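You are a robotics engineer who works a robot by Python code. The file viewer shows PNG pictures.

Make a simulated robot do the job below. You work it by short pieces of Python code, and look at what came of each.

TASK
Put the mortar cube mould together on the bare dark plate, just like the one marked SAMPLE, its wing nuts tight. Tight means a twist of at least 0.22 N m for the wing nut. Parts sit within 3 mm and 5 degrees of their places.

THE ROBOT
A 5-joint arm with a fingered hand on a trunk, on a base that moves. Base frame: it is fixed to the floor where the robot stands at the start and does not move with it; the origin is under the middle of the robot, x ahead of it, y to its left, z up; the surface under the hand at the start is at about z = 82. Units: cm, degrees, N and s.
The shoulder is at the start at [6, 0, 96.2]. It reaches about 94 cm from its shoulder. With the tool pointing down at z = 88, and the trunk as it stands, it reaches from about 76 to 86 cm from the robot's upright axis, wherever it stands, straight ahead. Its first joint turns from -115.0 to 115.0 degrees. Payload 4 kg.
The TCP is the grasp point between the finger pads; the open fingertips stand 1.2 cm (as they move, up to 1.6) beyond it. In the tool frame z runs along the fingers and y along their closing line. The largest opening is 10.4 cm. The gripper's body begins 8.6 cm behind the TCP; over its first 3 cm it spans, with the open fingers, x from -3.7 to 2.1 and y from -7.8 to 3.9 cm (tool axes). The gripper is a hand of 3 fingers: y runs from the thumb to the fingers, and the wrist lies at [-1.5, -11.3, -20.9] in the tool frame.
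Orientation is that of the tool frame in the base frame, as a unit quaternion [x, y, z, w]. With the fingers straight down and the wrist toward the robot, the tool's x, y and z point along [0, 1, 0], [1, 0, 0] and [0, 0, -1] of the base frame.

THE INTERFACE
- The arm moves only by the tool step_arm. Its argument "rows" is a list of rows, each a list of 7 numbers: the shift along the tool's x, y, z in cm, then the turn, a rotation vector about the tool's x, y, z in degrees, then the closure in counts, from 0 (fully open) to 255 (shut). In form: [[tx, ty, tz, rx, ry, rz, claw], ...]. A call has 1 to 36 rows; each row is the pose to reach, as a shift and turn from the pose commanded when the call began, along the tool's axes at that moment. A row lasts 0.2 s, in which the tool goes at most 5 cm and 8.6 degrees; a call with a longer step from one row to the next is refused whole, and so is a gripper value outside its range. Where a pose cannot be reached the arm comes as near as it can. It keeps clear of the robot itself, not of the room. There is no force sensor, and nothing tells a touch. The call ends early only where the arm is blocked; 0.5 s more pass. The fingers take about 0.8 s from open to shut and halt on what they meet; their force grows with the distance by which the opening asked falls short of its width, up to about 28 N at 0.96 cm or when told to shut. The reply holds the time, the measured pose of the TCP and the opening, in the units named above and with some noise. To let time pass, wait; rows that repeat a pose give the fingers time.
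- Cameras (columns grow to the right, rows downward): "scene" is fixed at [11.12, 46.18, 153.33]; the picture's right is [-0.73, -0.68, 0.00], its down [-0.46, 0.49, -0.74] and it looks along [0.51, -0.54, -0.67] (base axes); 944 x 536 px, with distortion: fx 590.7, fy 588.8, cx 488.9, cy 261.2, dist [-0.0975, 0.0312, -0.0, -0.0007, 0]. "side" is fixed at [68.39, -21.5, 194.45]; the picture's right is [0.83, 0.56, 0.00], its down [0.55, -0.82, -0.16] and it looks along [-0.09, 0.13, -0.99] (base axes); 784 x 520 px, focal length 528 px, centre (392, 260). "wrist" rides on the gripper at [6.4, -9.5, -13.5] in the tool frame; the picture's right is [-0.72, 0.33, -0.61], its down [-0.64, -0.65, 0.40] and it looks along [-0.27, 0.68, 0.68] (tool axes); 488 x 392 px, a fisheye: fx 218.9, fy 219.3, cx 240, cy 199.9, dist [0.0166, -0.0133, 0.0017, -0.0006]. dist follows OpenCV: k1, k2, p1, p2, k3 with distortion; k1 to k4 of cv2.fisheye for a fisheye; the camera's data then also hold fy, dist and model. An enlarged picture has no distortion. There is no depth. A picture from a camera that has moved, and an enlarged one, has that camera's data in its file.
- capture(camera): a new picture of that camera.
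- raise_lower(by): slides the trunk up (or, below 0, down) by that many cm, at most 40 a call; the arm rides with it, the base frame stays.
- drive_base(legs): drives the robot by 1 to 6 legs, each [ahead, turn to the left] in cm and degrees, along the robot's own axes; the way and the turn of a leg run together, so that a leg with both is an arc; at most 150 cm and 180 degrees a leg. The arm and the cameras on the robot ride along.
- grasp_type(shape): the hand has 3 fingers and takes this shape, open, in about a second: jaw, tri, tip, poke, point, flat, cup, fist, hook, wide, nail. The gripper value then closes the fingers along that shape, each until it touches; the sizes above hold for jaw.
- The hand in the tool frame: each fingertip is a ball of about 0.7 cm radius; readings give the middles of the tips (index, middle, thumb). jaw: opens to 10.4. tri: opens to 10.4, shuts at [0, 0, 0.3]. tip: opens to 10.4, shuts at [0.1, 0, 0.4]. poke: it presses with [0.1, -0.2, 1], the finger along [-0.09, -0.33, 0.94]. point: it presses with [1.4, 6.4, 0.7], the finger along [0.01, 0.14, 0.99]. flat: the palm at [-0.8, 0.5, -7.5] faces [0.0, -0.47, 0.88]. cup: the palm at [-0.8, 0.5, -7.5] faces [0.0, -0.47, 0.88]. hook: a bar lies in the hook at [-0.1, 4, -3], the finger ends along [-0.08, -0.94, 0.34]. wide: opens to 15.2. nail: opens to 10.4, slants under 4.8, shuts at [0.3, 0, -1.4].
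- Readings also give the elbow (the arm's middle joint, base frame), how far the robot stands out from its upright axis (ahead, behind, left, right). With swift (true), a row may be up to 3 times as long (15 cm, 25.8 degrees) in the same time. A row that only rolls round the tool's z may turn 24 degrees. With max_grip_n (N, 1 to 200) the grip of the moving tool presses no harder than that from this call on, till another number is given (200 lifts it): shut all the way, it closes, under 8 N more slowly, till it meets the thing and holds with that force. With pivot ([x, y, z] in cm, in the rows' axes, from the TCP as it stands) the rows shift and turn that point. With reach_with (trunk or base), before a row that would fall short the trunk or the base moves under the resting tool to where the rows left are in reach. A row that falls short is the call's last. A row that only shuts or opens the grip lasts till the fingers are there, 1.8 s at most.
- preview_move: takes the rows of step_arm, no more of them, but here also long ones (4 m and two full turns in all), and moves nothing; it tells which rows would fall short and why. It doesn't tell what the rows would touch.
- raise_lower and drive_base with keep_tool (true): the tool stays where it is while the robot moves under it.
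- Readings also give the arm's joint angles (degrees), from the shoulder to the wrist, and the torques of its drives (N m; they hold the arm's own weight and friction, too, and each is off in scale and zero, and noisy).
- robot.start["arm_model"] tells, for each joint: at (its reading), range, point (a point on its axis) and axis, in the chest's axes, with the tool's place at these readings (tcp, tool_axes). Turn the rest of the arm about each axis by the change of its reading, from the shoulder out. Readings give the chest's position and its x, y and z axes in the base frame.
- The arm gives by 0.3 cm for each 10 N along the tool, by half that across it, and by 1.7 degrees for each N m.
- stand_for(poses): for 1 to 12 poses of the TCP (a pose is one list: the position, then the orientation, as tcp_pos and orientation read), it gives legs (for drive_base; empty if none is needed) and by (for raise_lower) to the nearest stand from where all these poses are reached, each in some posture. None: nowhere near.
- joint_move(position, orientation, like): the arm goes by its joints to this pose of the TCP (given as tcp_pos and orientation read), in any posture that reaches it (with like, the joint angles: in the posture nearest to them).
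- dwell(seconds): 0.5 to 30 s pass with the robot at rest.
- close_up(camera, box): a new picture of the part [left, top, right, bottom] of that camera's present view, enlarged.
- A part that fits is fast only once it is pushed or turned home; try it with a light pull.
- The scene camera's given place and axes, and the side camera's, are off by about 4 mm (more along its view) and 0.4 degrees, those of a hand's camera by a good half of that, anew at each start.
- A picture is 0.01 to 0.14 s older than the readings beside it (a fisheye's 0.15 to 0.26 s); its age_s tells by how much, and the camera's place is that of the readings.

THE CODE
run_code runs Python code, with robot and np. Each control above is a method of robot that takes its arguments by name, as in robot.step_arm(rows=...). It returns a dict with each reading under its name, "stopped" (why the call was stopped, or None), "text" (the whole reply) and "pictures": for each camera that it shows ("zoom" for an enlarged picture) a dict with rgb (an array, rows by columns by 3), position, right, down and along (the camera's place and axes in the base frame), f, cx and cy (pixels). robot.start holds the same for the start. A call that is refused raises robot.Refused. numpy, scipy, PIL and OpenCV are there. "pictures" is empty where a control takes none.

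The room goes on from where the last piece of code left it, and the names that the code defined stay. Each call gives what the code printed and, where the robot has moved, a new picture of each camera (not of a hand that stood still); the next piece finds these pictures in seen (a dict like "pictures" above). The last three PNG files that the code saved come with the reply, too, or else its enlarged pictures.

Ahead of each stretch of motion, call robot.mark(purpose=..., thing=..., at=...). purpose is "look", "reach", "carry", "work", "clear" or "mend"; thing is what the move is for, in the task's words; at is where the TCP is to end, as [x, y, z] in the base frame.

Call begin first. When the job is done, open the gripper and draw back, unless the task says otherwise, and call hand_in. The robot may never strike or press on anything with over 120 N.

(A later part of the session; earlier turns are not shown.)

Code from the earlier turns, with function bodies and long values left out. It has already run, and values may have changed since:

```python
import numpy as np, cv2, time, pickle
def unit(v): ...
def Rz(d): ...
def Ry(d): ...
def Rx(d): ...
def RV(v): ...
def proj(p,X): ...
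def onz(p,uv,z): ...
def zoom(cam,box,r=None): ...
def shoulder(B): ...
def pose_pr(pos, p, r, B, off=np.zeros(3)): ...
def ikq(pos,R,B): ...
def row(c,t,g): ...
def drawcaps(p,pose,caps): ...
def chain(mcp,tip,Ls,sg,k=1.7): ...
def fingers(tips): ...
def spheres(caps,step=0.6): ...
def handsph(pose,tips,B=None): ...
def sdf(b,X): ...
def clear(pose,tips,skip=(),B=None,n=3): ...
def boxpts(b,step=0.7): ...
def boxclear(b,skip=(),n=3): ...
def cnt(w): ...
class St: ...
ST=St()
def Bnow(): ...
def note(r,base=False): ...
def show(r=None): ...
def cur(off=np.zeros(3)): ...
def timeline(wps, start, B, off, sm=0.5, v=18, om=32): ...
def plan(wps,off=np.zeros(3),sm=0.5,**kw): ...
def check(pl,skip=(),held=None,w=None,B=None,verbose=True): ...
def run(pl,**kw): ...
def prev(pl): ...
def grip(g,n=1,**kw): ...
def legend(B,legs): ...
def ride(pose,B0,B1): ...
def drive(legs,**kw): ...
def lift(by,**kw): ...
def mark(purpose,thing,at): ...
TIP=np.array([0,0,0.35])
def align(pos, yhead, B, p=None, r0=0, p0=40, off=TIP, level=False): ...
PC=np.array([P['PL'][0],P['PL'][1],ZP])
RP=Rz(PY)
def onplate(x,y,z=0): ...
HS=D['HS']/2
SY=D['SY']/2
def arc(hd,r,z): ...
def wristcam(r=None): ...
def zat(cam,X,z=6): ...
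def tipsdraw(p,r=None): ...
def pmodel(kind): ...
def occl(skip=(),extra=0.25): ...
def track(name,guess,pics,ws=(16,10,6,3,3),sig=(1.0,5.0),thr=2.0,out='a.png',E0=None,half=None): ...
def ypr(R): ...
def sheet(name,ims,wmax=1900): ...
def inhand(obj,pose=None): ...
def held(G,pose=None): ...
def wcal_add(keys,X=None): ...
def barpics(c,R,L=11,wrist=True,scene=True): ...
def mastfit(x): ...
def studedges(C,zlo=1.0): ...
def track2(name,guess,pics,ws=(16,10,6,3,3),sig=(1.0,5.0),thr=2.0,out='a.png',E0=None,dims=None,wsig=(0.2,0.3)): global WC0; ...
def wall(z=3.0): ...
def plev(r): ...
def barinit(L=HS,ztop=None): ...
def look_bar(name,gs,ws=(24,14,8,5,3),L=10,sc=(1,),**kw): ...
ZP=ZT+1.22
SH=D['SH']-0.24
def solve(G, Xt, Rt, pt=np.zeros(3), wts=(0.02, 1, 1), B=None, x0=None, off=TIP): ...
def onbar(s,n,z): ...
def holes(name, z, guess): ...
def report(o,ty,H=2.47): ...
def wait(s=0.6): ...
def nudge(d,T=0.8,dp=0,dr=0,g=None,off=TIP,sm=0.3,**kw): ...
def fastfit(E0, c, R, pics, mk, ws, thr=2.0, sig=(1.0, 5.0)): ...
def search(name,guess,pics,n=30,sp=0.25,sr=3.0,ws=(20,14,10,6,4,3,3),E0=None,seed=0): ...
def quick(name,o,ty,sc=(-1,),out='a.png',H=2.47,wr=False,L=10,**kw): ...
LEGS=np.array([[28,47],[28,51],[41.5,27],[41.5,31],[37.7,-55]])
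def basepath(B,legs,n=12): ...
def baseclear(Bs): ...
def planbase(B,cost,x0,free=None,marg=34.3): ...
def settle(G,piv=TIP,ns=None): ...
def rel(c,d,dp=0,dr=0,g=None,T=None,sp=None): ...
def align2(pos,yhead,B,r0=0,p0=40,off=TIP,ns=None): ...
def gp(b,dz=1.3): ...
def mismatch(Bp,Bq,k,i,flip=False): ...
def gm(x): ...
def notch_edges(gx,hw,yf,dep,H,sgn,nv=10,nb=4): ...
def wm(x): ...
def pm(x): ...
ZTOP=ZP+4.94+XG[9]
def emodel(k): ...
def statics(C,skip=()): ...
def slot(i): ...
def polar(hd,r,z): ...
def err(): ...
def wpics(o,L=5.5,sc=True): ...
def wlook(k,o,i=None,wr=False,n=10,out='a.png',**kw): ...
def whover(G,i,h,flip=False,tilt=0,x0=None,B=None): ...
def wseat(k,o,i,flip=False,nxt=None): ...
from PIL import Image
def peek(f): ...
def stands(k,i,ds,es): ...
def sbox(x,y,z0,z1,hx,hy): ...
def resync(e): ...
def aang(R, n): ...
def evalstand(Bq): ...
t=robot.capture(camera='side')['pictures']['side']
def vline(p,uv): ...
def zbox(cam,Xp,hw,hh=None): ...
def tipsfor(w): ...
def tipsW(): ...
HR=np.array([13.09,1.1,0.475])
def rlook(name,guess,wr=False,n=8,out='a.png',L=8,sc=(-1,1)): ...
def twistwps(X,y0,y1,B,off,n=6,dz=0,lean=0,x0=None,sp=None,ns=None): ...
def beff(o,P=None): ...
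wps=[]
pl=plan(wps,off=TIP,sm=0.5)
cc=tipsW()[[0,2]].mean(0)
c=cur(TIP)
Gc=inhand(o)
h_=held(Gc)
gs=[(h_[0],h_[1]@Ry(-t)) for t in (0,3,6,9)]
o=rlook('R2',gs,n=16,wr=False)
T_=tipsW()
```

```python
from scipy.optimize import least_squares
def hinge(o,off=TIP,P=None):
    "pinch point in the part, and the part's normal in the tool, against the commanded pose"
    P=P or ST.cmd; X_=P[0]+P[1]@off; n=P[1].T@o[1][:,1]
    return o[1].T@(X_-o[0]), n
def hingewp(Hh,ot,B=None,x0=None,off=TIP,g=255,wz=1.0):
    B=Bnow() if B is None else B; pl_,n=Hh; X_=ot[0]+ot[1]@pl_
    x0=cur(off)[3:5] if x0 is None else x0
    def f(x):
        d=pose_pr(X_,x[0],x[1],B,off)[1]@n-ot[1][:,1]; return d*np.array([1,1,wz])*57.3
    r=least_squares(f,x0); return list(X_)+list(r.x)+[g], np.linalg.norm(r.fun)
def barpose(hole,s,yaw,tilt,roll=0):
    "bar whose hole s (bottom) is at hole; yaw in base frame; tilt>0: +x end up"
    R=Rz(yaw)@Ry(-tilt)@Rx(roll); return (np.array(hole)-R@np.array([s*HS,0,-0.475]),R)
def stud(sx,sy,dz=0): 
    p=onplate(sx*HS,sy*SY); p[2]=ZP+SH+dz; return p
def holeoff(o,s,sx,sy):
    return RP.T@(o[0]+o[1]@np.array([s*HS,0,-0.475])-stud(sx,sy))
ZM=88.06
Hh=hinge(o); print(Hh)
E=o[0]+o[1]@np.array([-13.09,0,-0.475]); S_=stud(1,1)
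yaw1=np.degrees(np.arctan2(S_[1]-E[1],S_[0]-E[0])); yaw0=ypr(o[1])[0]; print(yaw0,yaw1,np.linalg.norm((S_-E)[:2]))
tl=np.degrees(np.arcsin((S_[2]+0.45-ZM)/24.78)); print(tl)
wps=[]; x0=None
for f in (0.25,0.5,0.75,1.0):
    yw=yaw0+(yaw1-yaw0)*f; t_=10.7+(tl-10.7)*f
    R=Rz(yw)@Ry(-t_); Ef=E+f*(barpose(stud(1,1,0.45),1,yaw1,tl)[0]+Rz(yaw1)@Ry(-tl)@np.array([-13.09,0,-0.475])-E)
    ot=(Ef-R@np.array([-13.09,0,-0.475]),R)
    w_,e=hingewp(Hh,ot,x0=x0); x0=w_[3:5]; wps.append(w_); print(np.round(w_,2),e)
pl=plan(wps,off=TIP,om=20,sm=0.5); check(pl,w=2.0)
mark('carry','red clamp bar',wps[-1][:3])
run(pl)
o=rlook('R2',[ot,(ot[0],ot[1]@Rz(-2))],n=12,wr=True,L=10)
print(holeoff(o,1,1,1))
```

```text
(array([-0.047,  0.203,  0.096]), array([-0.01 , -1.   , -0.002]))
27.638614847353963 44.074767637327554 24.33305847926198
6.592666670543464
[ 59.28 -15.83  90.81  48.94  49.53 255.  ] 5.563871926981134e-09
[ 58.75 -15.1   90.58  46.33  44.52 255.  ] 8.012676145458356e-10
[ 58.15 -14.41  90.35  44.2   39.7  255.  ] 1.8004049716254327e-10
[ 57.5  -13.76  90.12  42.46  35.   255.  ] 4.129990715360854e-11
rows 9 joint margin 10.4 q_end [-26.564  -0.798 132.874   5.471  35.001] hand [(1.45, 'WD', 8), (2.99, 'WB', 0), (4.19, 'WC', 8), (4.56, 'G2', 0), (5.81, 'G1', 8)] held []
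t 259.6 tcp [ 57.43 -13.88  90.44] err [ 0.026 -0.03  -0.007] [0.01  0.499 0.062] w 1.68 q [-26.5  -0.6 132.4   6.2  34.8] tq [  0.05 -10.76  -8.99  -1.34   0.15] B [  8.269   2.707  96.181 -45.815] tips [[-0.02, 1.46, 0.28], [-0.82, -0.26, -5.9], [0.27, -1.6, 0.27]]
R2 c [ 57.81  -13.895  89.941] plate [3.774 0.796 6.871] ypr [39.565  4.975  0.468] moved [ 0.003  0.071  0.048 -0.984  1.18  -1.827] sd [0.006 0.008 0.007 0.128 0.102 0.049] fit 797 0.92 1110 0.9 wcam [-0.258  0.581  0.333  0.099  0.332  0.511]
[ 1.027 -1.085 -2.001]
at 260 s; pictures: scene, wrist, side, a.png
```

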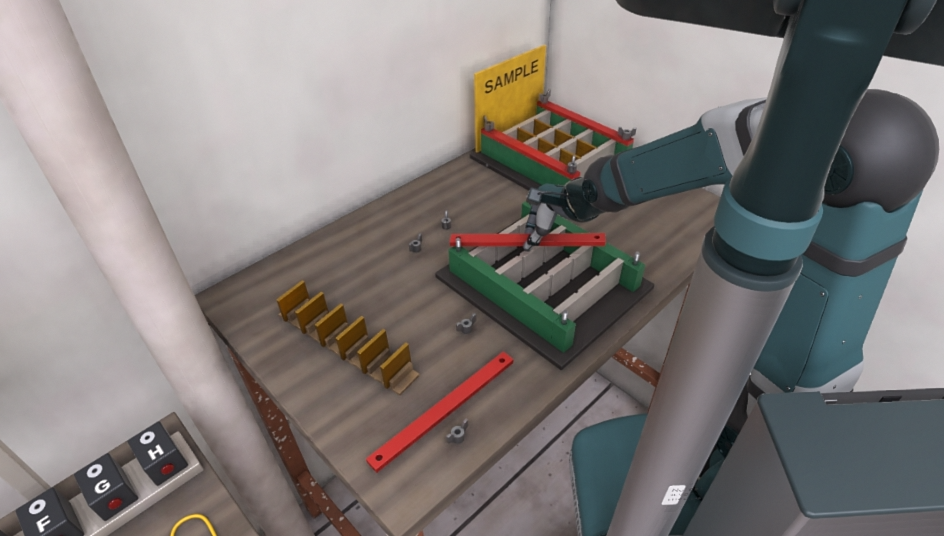

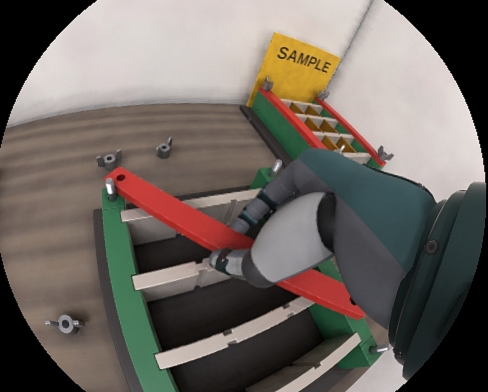

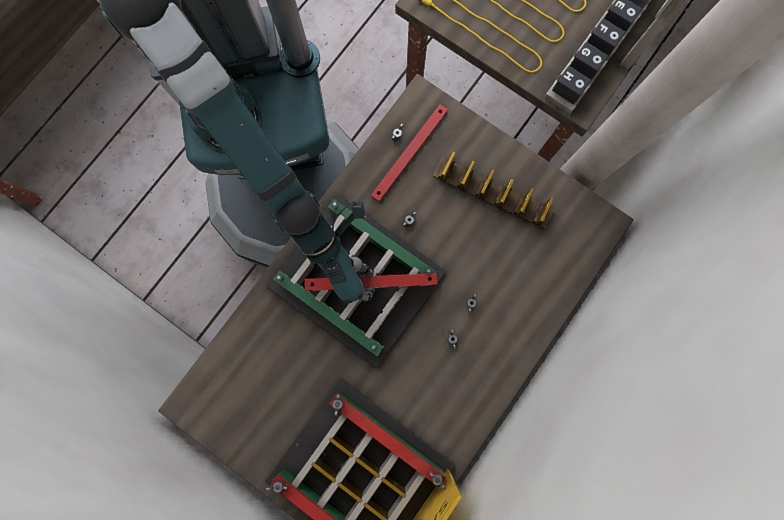

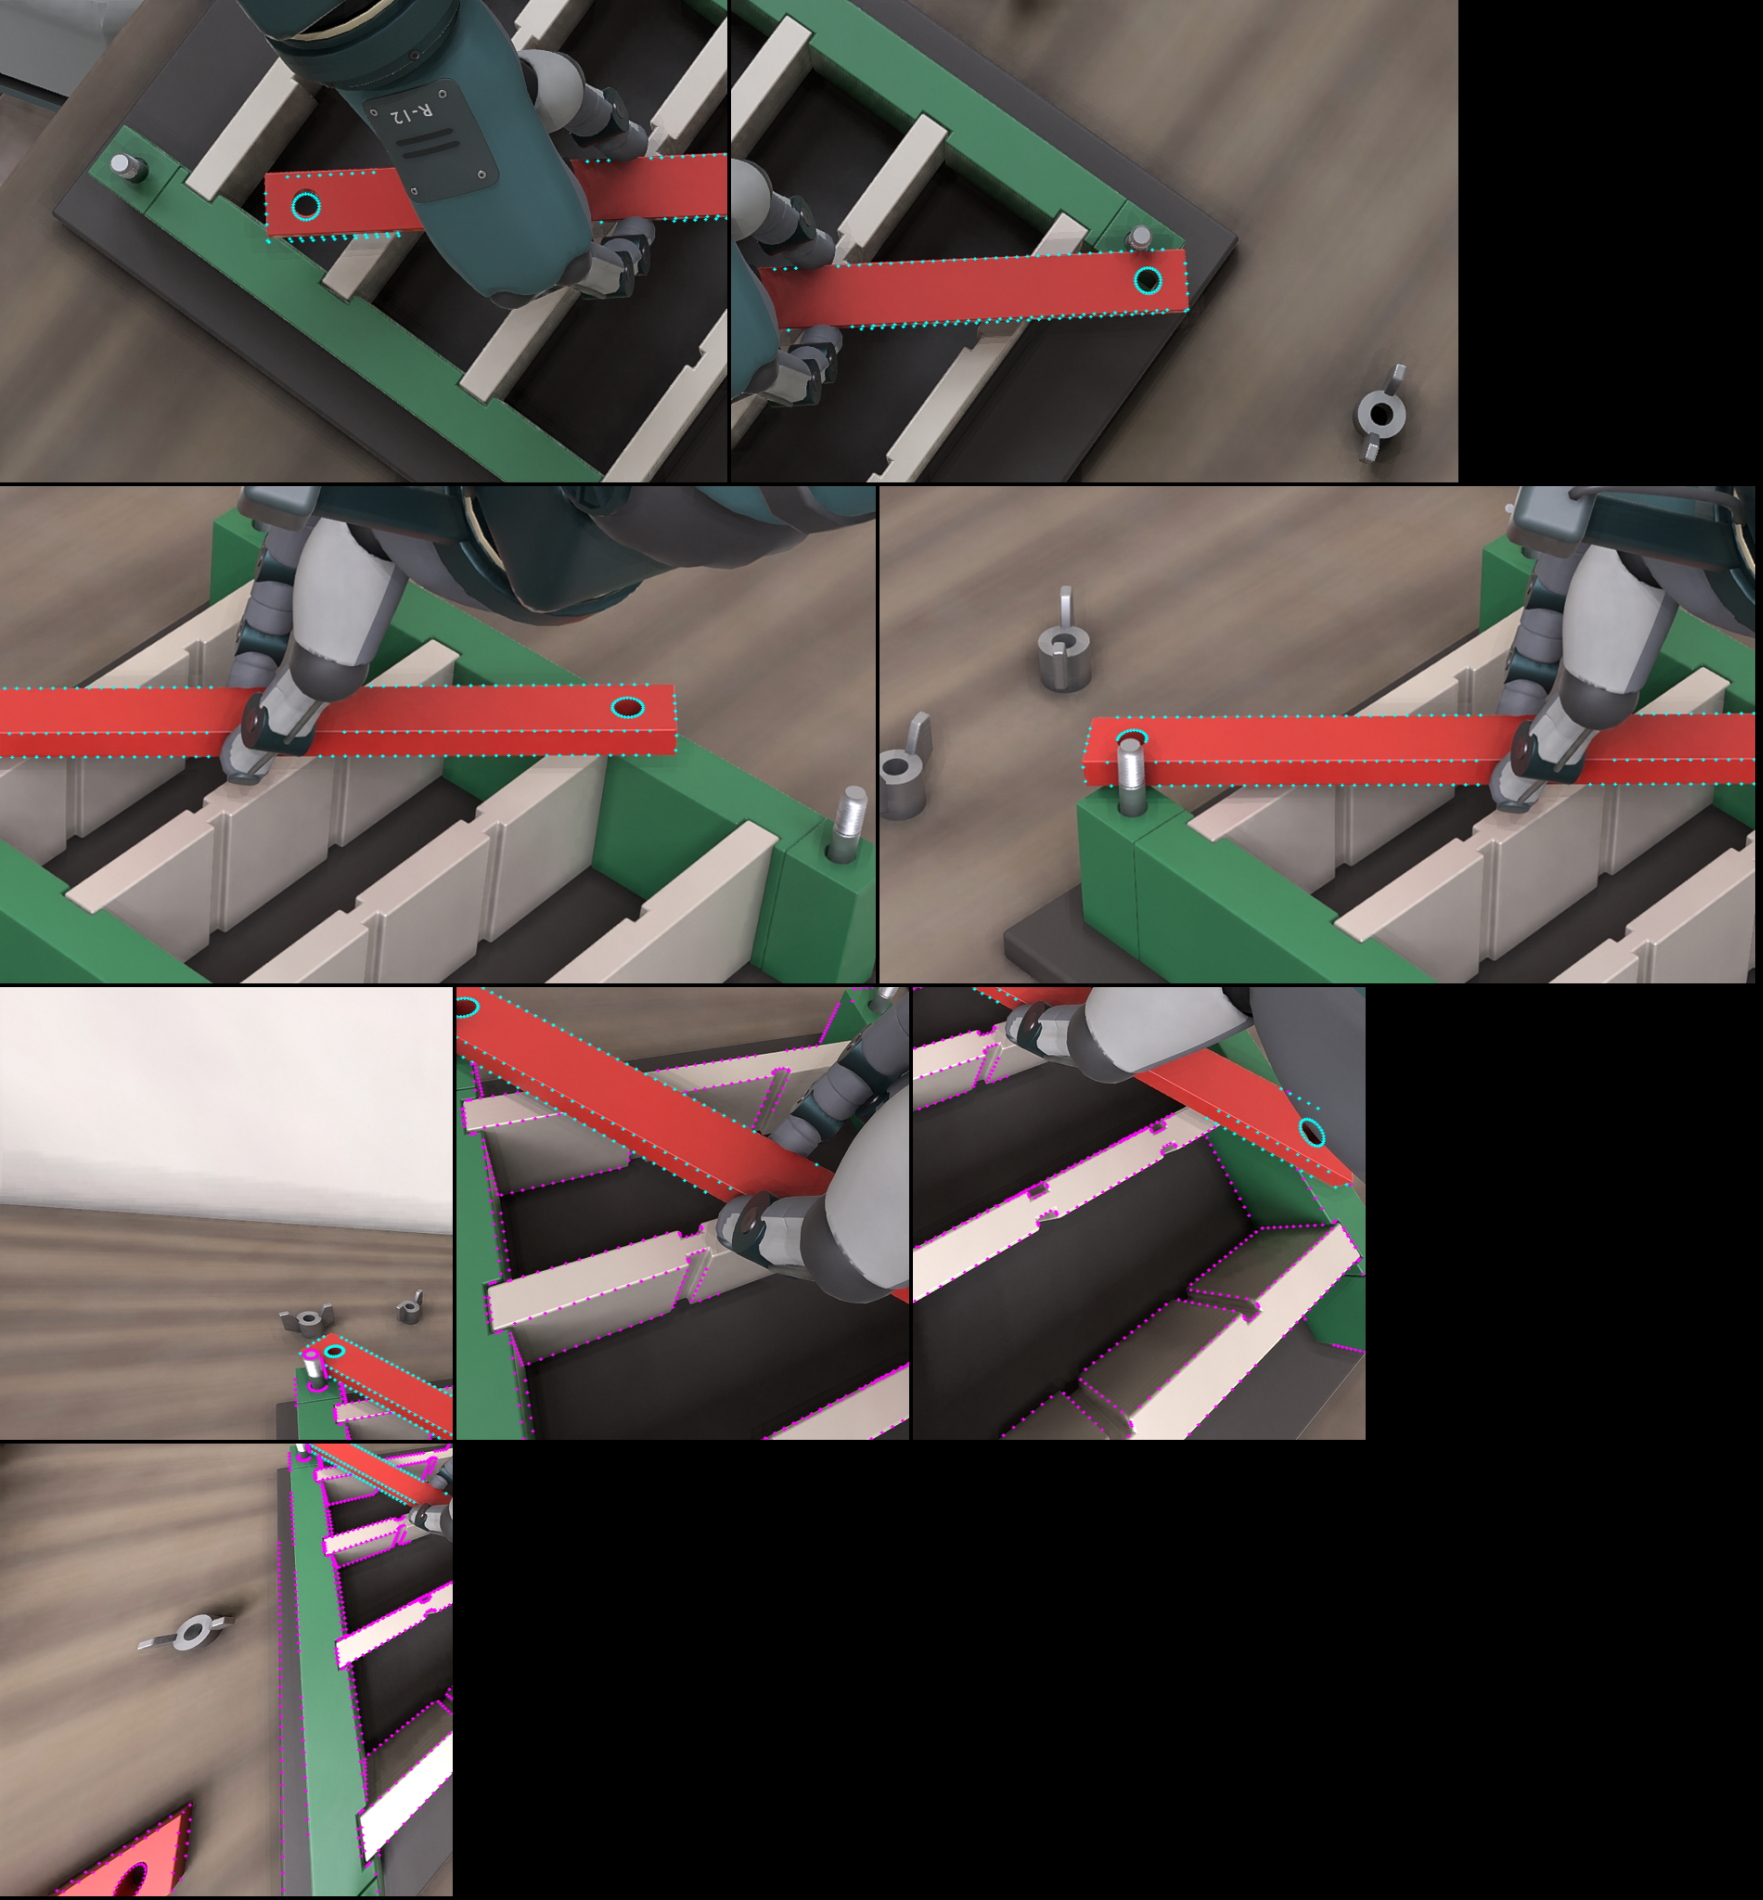

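```python
B=Bnow(); c=cur(TIP)
G=inhand(o); 
# in free air the bar will square itself to the pads again
Gs=(G[0],G[1]); n=G[1][:,1]; nt=np.array([-0.01,-1,0.0]); ax=np.cross(n,nt); Gs=(G[0],RV(unit(ax)*np.degrees(np.arcsin(np.linalg.norm(ax))))@G[1])
BL=np.array([-6.1,44.3,B[2],-15.])
def f(v):
    e=legend(B,[[v[0],v[1]]]); return e[:2]-BL[:2]
r_=least_squares(f,[-42,-47]); legs=[list(r_.x),[0,BL[3]-B[3]-r_.x[1]]]; print(legs,legend(B,legs),baseclear(basepath(B,legs,n=20)).min())
print(evalstand(BL))
Xtr=np.r_[B[:2]+53*np.array([np.cos(np.radians(B[3]-8)),np.sin(np.radians(B[3]-8))]),97]
s_=solve(Gs,Xtr,Rz(0),wts=(1,1,0.001),x0=list(Xtr)+[46,44],off=TIP); x=np.array(s_[0][:5]); print(x,s_[1],ypr(held(Gs,s_[2])[1]))
wps=[rel(c,(0.3,-0.35,0.4),dp=1.0,dr=3,T=0.5),[c[0]+0.5,c[1]-1.5,94.5,x[3],x[4],255,0.7],[c[0]-3,c[1]-8,97,x[3],x[4],255],list(x)+[255]]
pl=plan(wps,off=TIP,v=16,om=24,sm=0.6); check(pl,held=(Gs[0],Gs[1],HR),w=2.0)
Pe=pl[-1][0]
for Bi in basepath(B,legs,n=5):
    Bi=np.array(Bi); P_=ride(Pe,B,Bi); hb=held(Gs,P_); print(np.round(Bi,1),np.round(P_[0],1),clear(P_,tipsfor(2),B=Bi,n=1),boxclear((hb[0],hb[1],HR),n=1))
```

```text
[[np.float64(-45.447987299050496), np.float64(-50.25302453516846)], [0, np.float64(81.06851239948665)]] [ -6.1    44.3    96.181 -15.   ] 34.20672448481754
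['NL a42 e0.0 q3 89', 'NR a37 e0.0 q3 73', 'ML a49 e0.0 q3 81', 'MR a43 e0.0 q3 64', 'FL a57 e0.0 q3 71', 'FR a49 e0.0 q3 50', 'R2 a37 e0.0 q3 35', 'R1 a57 e0.0 q3 98']
[ 39.421 -39.756  97.173  44.79   41.337] [-0.     0.    -0.488] [-0.488  0.    -0.   ]
rows 18 joint margin 7.0 q_end [ 13.345  -8.432 129.237  14.41   41.337] hand [(1.48, 'WD', 0), (3.81, 'WB', 0), (4.22, 'WC', 0), (5.84, 'G1', 0), (6.05, 'G2', 2)] held [(-0.38, 'sFL', 1), (0.43, 'G1', 0), (0.67, 'WB', 0), (5.33, 'sNR', 6), (6.26, 'sFR', 10)]
[  2.5   9.7  96.2 -55.9] [ 25.6 -37.5  97.5] [(17.59, 'table')] [(14.67, 'table')]
[ -1.9  17.7  96.2 -65.9] [ 12.6 -32.8  97.5] [(23.75, 'wallR')] [(18.12, 'table')]
[ -4.8  26.3  96.2 -76. ] [  0.6 -26.   97.5] [(31.06, 'wallR')] [(26.43, 'wallR')]
[ -6.3  35.2  96.2 -86. ] [-10.  -17.2  97.5] [(40.43, 'wallR')] [(33.49, 'wallR')]
[ -6.1  44.3  96.2 -96.1] [-18.9  -6.7  97.5] [(42.23, 'table')] [(42.56, 'wallR')]
[ -6.1  44.3  96.2 -79.9] [-4.2 -8.2 97.5] [(40.64, 'table')] [(33.08, 'table')]
[ -6.1  44.3  96.2 -63.6] [10.4 -5.6 97.5] [(29.73, 'table')] [(20.04, 'G1')]
[ -6.1  44.3  96.2 -47.4] [23.7  1.  97.5] [(19.15, 'G1')] [(8.77, 'sNL')]
[ -6.1  44.3  96.2 -31.2] [34.6 11.  97.5] [(14.18, 'n1')] [(12.03, 'n1')]
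[ -6.1  44.3  96.2 -15. ] [42.3 23.7 97.5] [(12.28, 'n1')] [(12.15, 'n1')]
at 260 s; pictures: none, as the robot has not moved
```

```python
for uv,z in (((40,200),0),((80,45),75),((0,150),75),((60,0),75),((80,45),85),((0,150),85)): print(uv,z,onz(t,np.array(uv,float),z))
wps=[rel(c,(0.2,-0.25,0.5),dp=2.5,dr=7,T=0.7),[c[0]+0.5,c[1]-1.5,94.5,x[3],x[4],255,0.7],[c[0]-3,c[1]-8,97,x[3],x[4],255],list(x)+[255]]
pl=plan(wps,off=TIP,v=16,om=24,sm=0.5); check(pl,held=(Gs[0],Gs[1],HR),w=2.0)
Image.fromarray(robot.start['pictures']['side']['rgb']).save('a.png')
```

```text
(40, 200) 0 [-74.346 -50.923  -0.   ]
(80, 45) 75 [-36.331  -3.74   75.   ]
(0, 150) 75 [-35.109 -35.437  75.   ]
(60, 0) 75 [-48.234   3.015  75.   ]
(80, 45) 85 [-27.554  -5.245  85.   ]
(0, 150) 85 [-26.434 -34.289  85.   ]
rows 18 joint margin 7.0 q_end [ 13.345  -8.432 129.237  14.41   41.337] hand [(1.48, 'WD', 0), (3.82, 'WB', 0), (4.22, 'WC', 0), (5.83, 'G1', 0), (6.01, 'G2', 3)] held [(-0.33, 'sFL', 1), (0.47, 'G1', 0), (0.7, 'WB', 0), (2.8, 'WC', 4), (4.29, 'G2', 5)]
at 260 s; pictures: a.png
```

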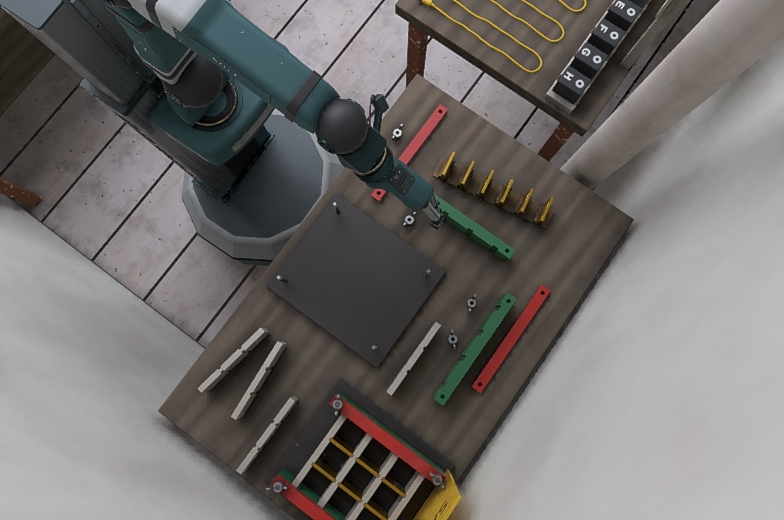

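```python
mark('carry','red clamp bar',[53.6,-23.7,88.8])
run(pl)
drive(legs)
B=Bnow(); print(B,shoulder(B),cur(TIP))
h_=held(Gs); 
wp=wall()
o=search('R2',[(h_[0],h_[1]@Ry(t)) for t in (-4,0,4)],wp+[zat('side',h_[0]+h_[1][:,0]*8*s) for s in (-1,1)],n=16)
o=track2('R2',o,wp+[zat('side',h_[0]+h_[1][:,0]*8*s) for s in (-1,1)]+[zat('scene',h_[0],z=3)],ws=(6,4,3))[:2]
print(beff(o)); T_=tipsW(); print((T_-o[0])@o[1])
```

```text
t 263.6 tcp [ 39.16 -39.68  97.66] err [-0.098  0.075  0.178] [0.183 0.661 0.634] w 1.69 q [ 13.2  -8.6 128.7  15.6  40.7] tq [ 0.92 -9.33 -9.69 -1.57  0.13] B [  8.27    2.706  96.181 -45.815] tips [[-0.02, 1.46, 0.28], [-0.82, -0.26, -5.9], [-0.15, -1.58, 0.33]]
wanted [ -6.099  44.299  96.181 -15.   ] got [ -7.08  44.35  96.24 -12.95] [-6.76, 44.15, -12.9]
t 269.7 tcp [41.8  25.64 97.74] err [-0.123  0.009  0.178] [-0.226  0.503  0.349] w 1.74 q [ 13.4  -8.8 128.9  15.4  40.9] tq [ 0.65 -9.33 -9.86 -1.58  0.16] B [ -7.08  44.35  96.24 -12.95] tips [[-0.02, 1.46, 0.28], [-0.82, -0.26, -5.9], [-0.04, -1.56, 0.34]]
[ -7.08  44.35  96.24 -12.95] [-1.235 42.996 96.25 ] [42.061 25.718 97.253 44.79  41.448]
R2 c [42.065 25.926 97.317] plate [-13.59   39.938  14.247] ypr [35.999  9.787 -1.209] moved [-0.098  0.137 -0.299 -0.001  0.266  0.092] sd [0.009 0.009 0.019 0.19  0.145 0.058] fit 645 0.97 699 0.84 wcam [ 0.565 -0.194  0.432 -0.746 -1.324  0.522]
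(np.float64(38.18329618049545), array([ 0.466, -0.593, -0.657]))
[[-0.328 -1.554  0.069]
 [-4.643  0.129  4.579]
 [-0.236  1.465  0.104]]
at 270 s; pictures: scene, wrist, side, a.png
```

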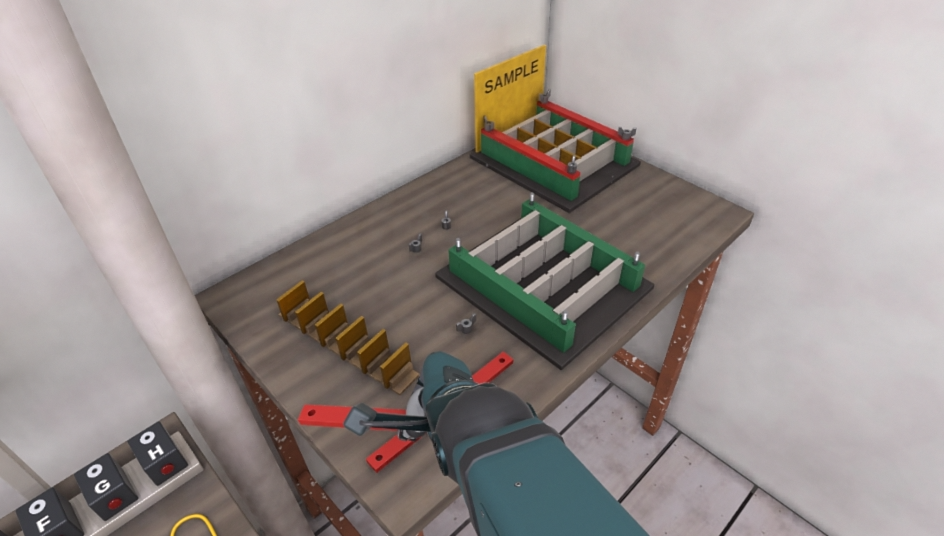

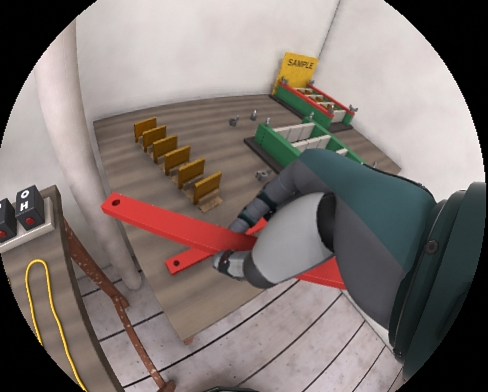

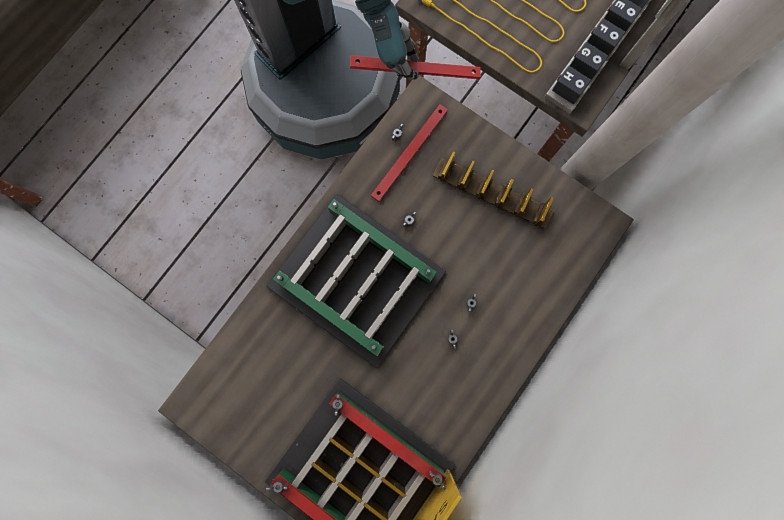

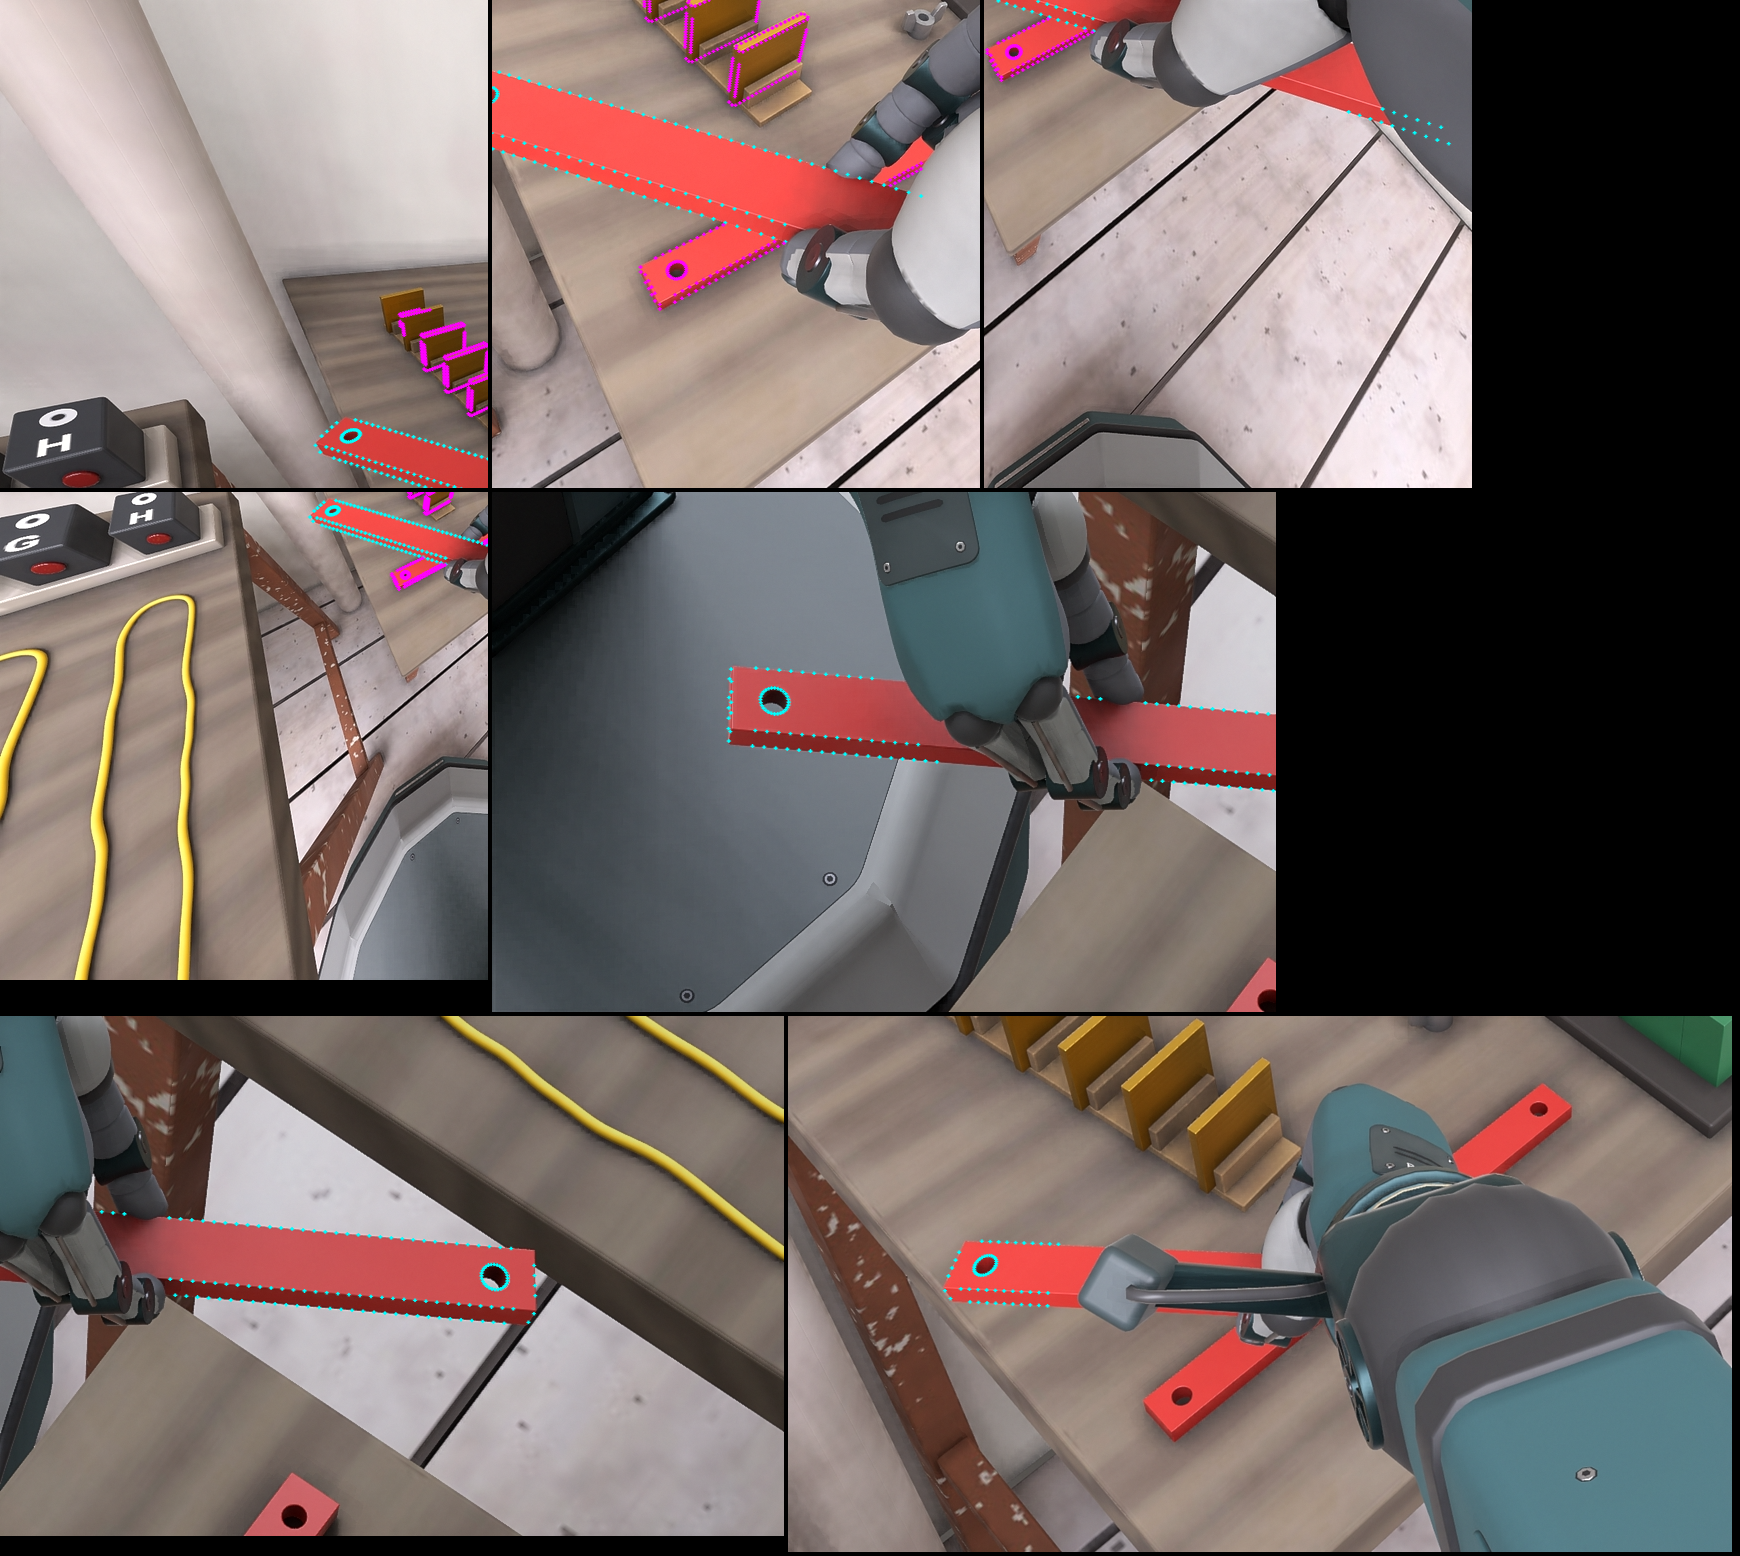

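```python
G=inhand(o); c=cur(TIP)
Xt=onplate(0,-SY); Xt[2]=ZP+SH+0.475+1.6
s_=solve(G,Xt,RP,wts=(0.5,0.5,1),x0=list(Xt)+[50,52],off=TIP); x=np.array(s_[0][:5]); print(x,s_[1],np.round(ikq(*s_[2],B)))
wps=[[46,10,97,x[3]-2,x[4]-2,255],[52,-16,95.5,x[3],x[4],255],[x[0],x[1]+0.5,x[2]+1.2,x[3],x[4],255,0.6],list(x)+[255,0.3]]
pl=plan(wps,off=TIP,v=18,om=24,sm=0.7); check(pl,held=(G[0],G[1],HR),w=2.0); prev(pl)
```

```text
[ 53.515 -23.969  92.441  49.291  54.338] [ 0.479 -0.584  0.216] [nan nan nan nan nan]
rows 21 joint margin -99.0 q_end [nan nan nan nan nan] hand [(3.81, 'G2', 20), (4.44, 'WC', 20), (4.5, 'WD', 20), (7.37, 'G1', 11), (7.58, 'sNR', 20)] held [(1.48, 'sNR', 20), (1.72, 'sFR', 20), (3.95, 'G2', 20), (5.39, 'sNL', 10), (5.64, 'sFL', 11)]
would fall short: row 19, 20, 21 (row 19: the arm is stretched; short by 0.6 cm and 0.0 degrees; the last pose is in reach with the trunk moved by 5.0 cm; with reach_with the robot looks for a place from which the rows are in reach)
at 270 s; pictures: scene, wrist, side
```

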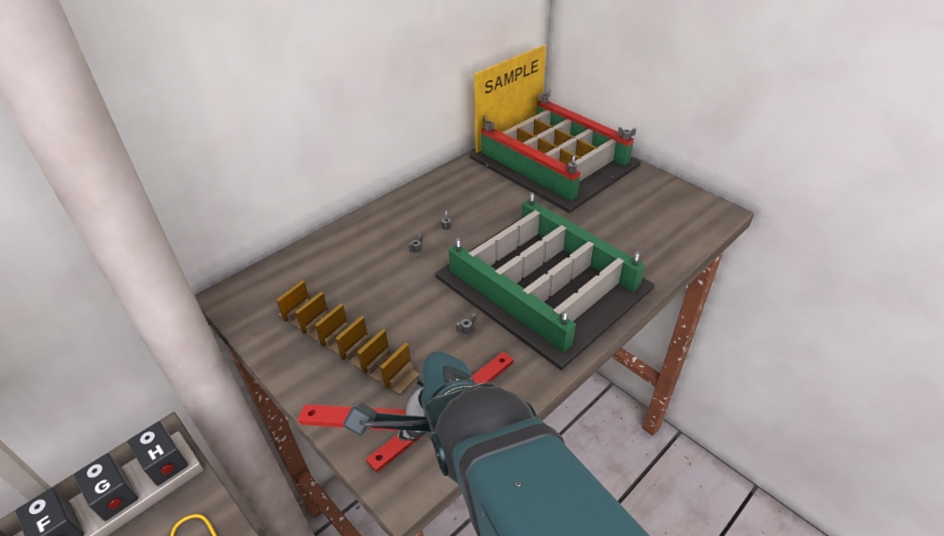

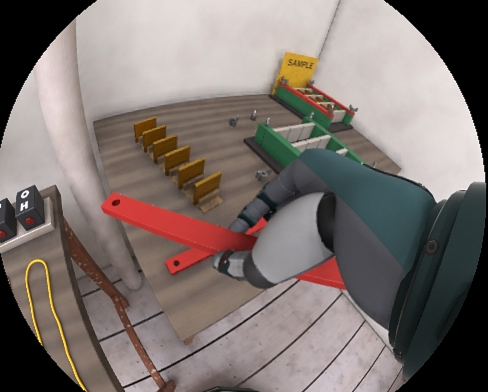

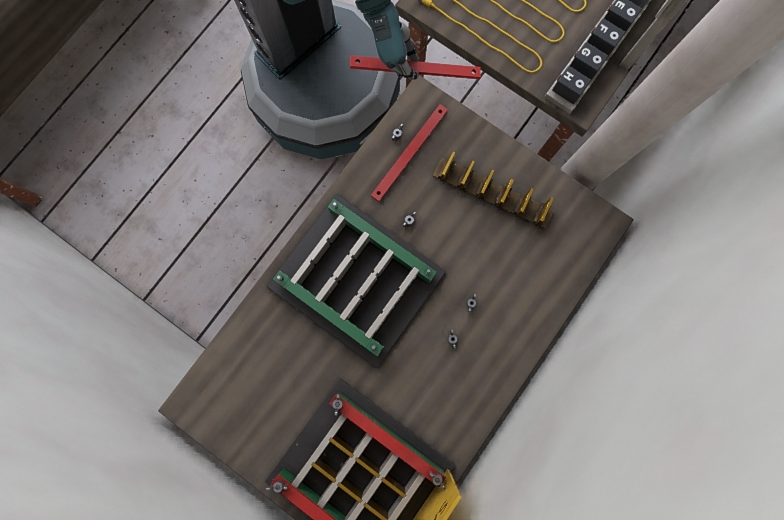

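```python
for d,dz in ((0,8),(1.5,0),(1.5,6),(2,8),(2.5,0),(2.5,6),(3,6)):
    Bq=legend(B,[[d,0]]); Bq[2]+=dz
    s2=solve(G,Xt,RP,wts=(0.5,0.5,1),x0=list(x),off=TIP,B=Bq); print(d,dz,np.round(ikq(*s2[2],Bq)),s2[1],baseclear(np.array([Bq])))
p=zoom('side',(340,0,480,110),ST.last)
im=p['rgb'].copy()
import cv2
def drawpts(im,p,P,col=(0,255,255),r=1):
    for uv in np.atleast_2d(proj(p,np.array(P))):
        if np.isfinite(uv).all(): cv2.circle(im,(int(round(uv[0])),int(round(uv[1]))),r,col,-1)
    return im
an=np.radians(np.arange(0,360,2))
for z in (5,20): drawpts(im,p,np.c_[B[0]+28.6*np.cos(an),B[1]+28.6*np.sin(an),np.full(len(an),z)],(0,255,255) if z==5 else (255,255,0))
for L_ in LEGS[:2]: drawpts(im,p,np.c_[np.full(40,L_[0]),np.full(40,L_[1]),np.linspace(0,78,40)],(255,0,255))
q=zoom('wrist',(130,290,260,392),ST.last); im2=q['rgb'].copy()
for z in (5,20): drawpts(im2,q,np.c_[B[0]+28.6*np.cos(an),B[1]+28.6*np.sin(an),np.full(len(an),z)],(0,255,255) if z==5 else (255,255,0))
for L_ in LEGS[:2]: drawpts(im2,q,np.c_[np.full(40,L_[0]),np.full(40,L_[1]),np.linspace(0,78,40)],(255,0,255))
sheet('a.png',[im,im2])
```

```text
0 8 [40. 72. 28. 31. 54.] [ 0.479 -0.584  0.216] [35.18]
1.5 0 [41. 64. 30. 36. 54.] [ 0.12  -0.151  0.055] [33.751]
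1.5 6 [41. 65. 37. 28. 54.] [ 0.12  -0.151  0.055] [33.751]
2 8 [41. 65. 41. 24. 53.] [ 0.001 -0.001  0.   ] [33.275]
2.5 0 [41. 61. 37. 33. 53.] [-0.117  0.151 -0.055] [32.801]
2.5 6 [41. 63. 43. 25. 53.] [-0.117  0.151 -0.055] [32.801]
3 6 [42. 61. 45. 24. 53.] [-0.235  0.306 -0.11 ] [32.327]
at 270 s; pictures: a.png
```

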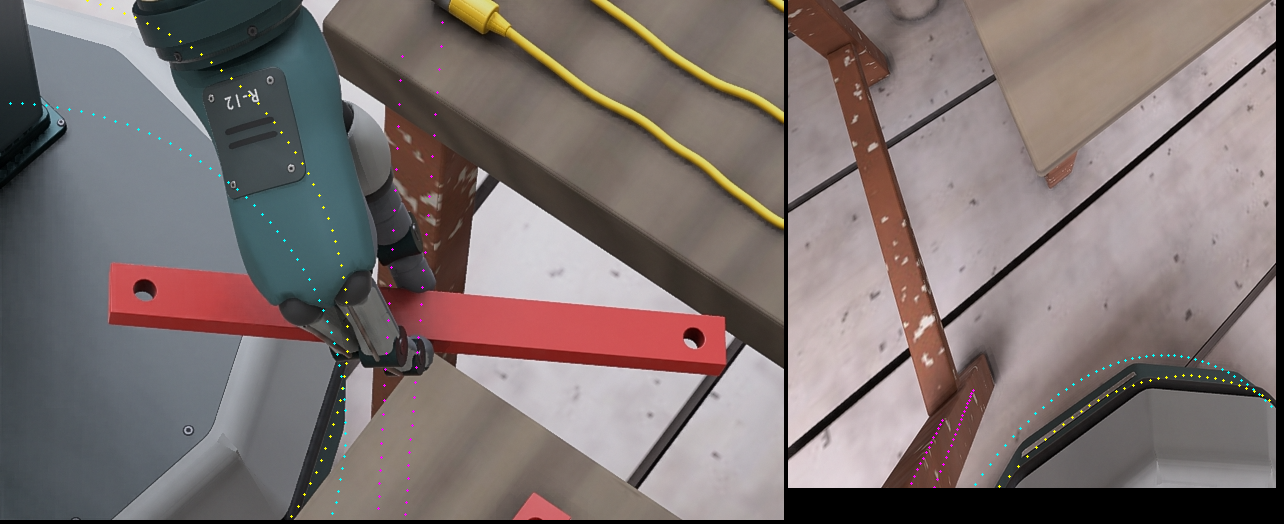

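```python
drive([[2.5,0]])
B=Bnow(); print(B,shoulder(B),baseclear(np.array([B])))
s_=solve(G,Xt,RP,wts=(0.5,0.5,1),x0=list(Xt)+[50,52],off=TIP); x=np.array(s_[0][:5]); print(x,s_[1],np.round(ikq(*s_[2],B)))
wps=[[47,10,97,x[3]-2,x[4]-2,255],[52,-16,95.5,x[3],x[4],255],[x[0],x[1]+0.5,x[2]+1.2,x[3],x[4],255,0.6],list(x)+[255,0.3]]
pl=plan(wps,off=TIP,v=18,om=24,sm=0.7); check(pl,held=(G[0],G[1],HR),w=2.0)
if np.isfinite(ikq(*s_[2],B)).all() and ikq(*s_[2],B)[2]>28:
    run(pl); wait(0.5)
    h_=held(G)
    o=rlook('R2',[(h_[0],h_[1]@Ry(t)) for t in (-3,0,3)],n=12,wr=True,L=10)
    print(holeoff(o,1,1,-1),holeoff(o,-1,-1,-1),beff(o))
```

```text
wanted [ -4.644  43.79   96.24  -12.95 ] got [ -4.6    43.87   96.16  -13.015] [-4.92, 43.94, -13.0]
t 270.8 tcp [44.41 24.88 97.75] err [-0.123  0.009  0.178] [-0.092  0.541  0.333] w 1.74 q [ 13.4  -8.8 128.9  15.4  40.9] tq [  0.4   -8.82 -10.33  -1.52   0.17] B [ -4.6    43.87   96.16  -13.015] tips [[-0.02, 1.46, 0.28], [-0.82, -0.26, -5.9], [-0.04, -1.56, 0.34]]
[ -4.6    43.87   96.16  -13.015] [ 1.244 42.509 96.17 ] [32.75]
[ 53.513 -23.969  92.444  49.3    53.03 ] [-0.145  0.187 -0.067] [41. 61. 36. 34. 53.]
rows 21 joint margin 10.1 q_end [41.45  60.8   36.327 33.579 53.03 ] hand [(3.83, 'G2', 20), (4.43, 'WC', 20), (4.48, 'WD', 20), (7.34, 'G1', 11), (7.7, 'sNR', 20)] held [(1.56, 'sFR', 20), (1.64, 'sNR', 20), (4.04, 'G2', 20), (4.19, 'WB', 19), (5.32, 'sFL', 11)]
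t 275.4 tcp [ 53.28 -23.94  93.09] err [-0.021  0.022  0.368] [-0.222  0.273  0.372] w 1.74 q [41.5 60.5 36.3 33.8 52.5] tq [  0.48 -28.71 -10.64  -1.74   0.18] B [ -4.615  43.855  96.16  -13.006] tips [[-0.02, 1.46, 0.28], [-0.82, -0.26, -5.9], [-0.04, -1.56, 0.34]]
t 275.9 tcp [ 53.28 -23.94  93.07] err [-0.021  0.022  0.348] [-0.222  0.273  0.372] w 1.74 q [41.4 60.5 36.3 33.8 52.5] tq [  0.37 -28.4  -11.01  -1.61   0.2 ] B [ -4.617  43.85   96.16  -13.003] tips [[-0.02, 1.46, 0.28], [-0.82, -0.26, -5.9], [-0.04, -1.56, 0.34]]
R2 c [ 53.653 -24.257  92.431] plate [ 0.045 -9.727  9.361] ypr [0.158 6.941 0.521] moved [ 0.242 -0.493 -0.438 -0.145 -0.592  0.679] sd [0.008 0.005 0.008 0.169 0.056 0.039] fit 695 0.92 1370 0.95 wcam [-0.105  0.571  0.387  0.265  0.011  0.19 ]
[-0.098 -0.414  0.092] [ 0.074 -0.478  2.917] (np.float64(41.78261686092795), array([ 0.54 , -0.605, -0.586]))
at 276 s; pictures: scene, wrist, side, a.png
```

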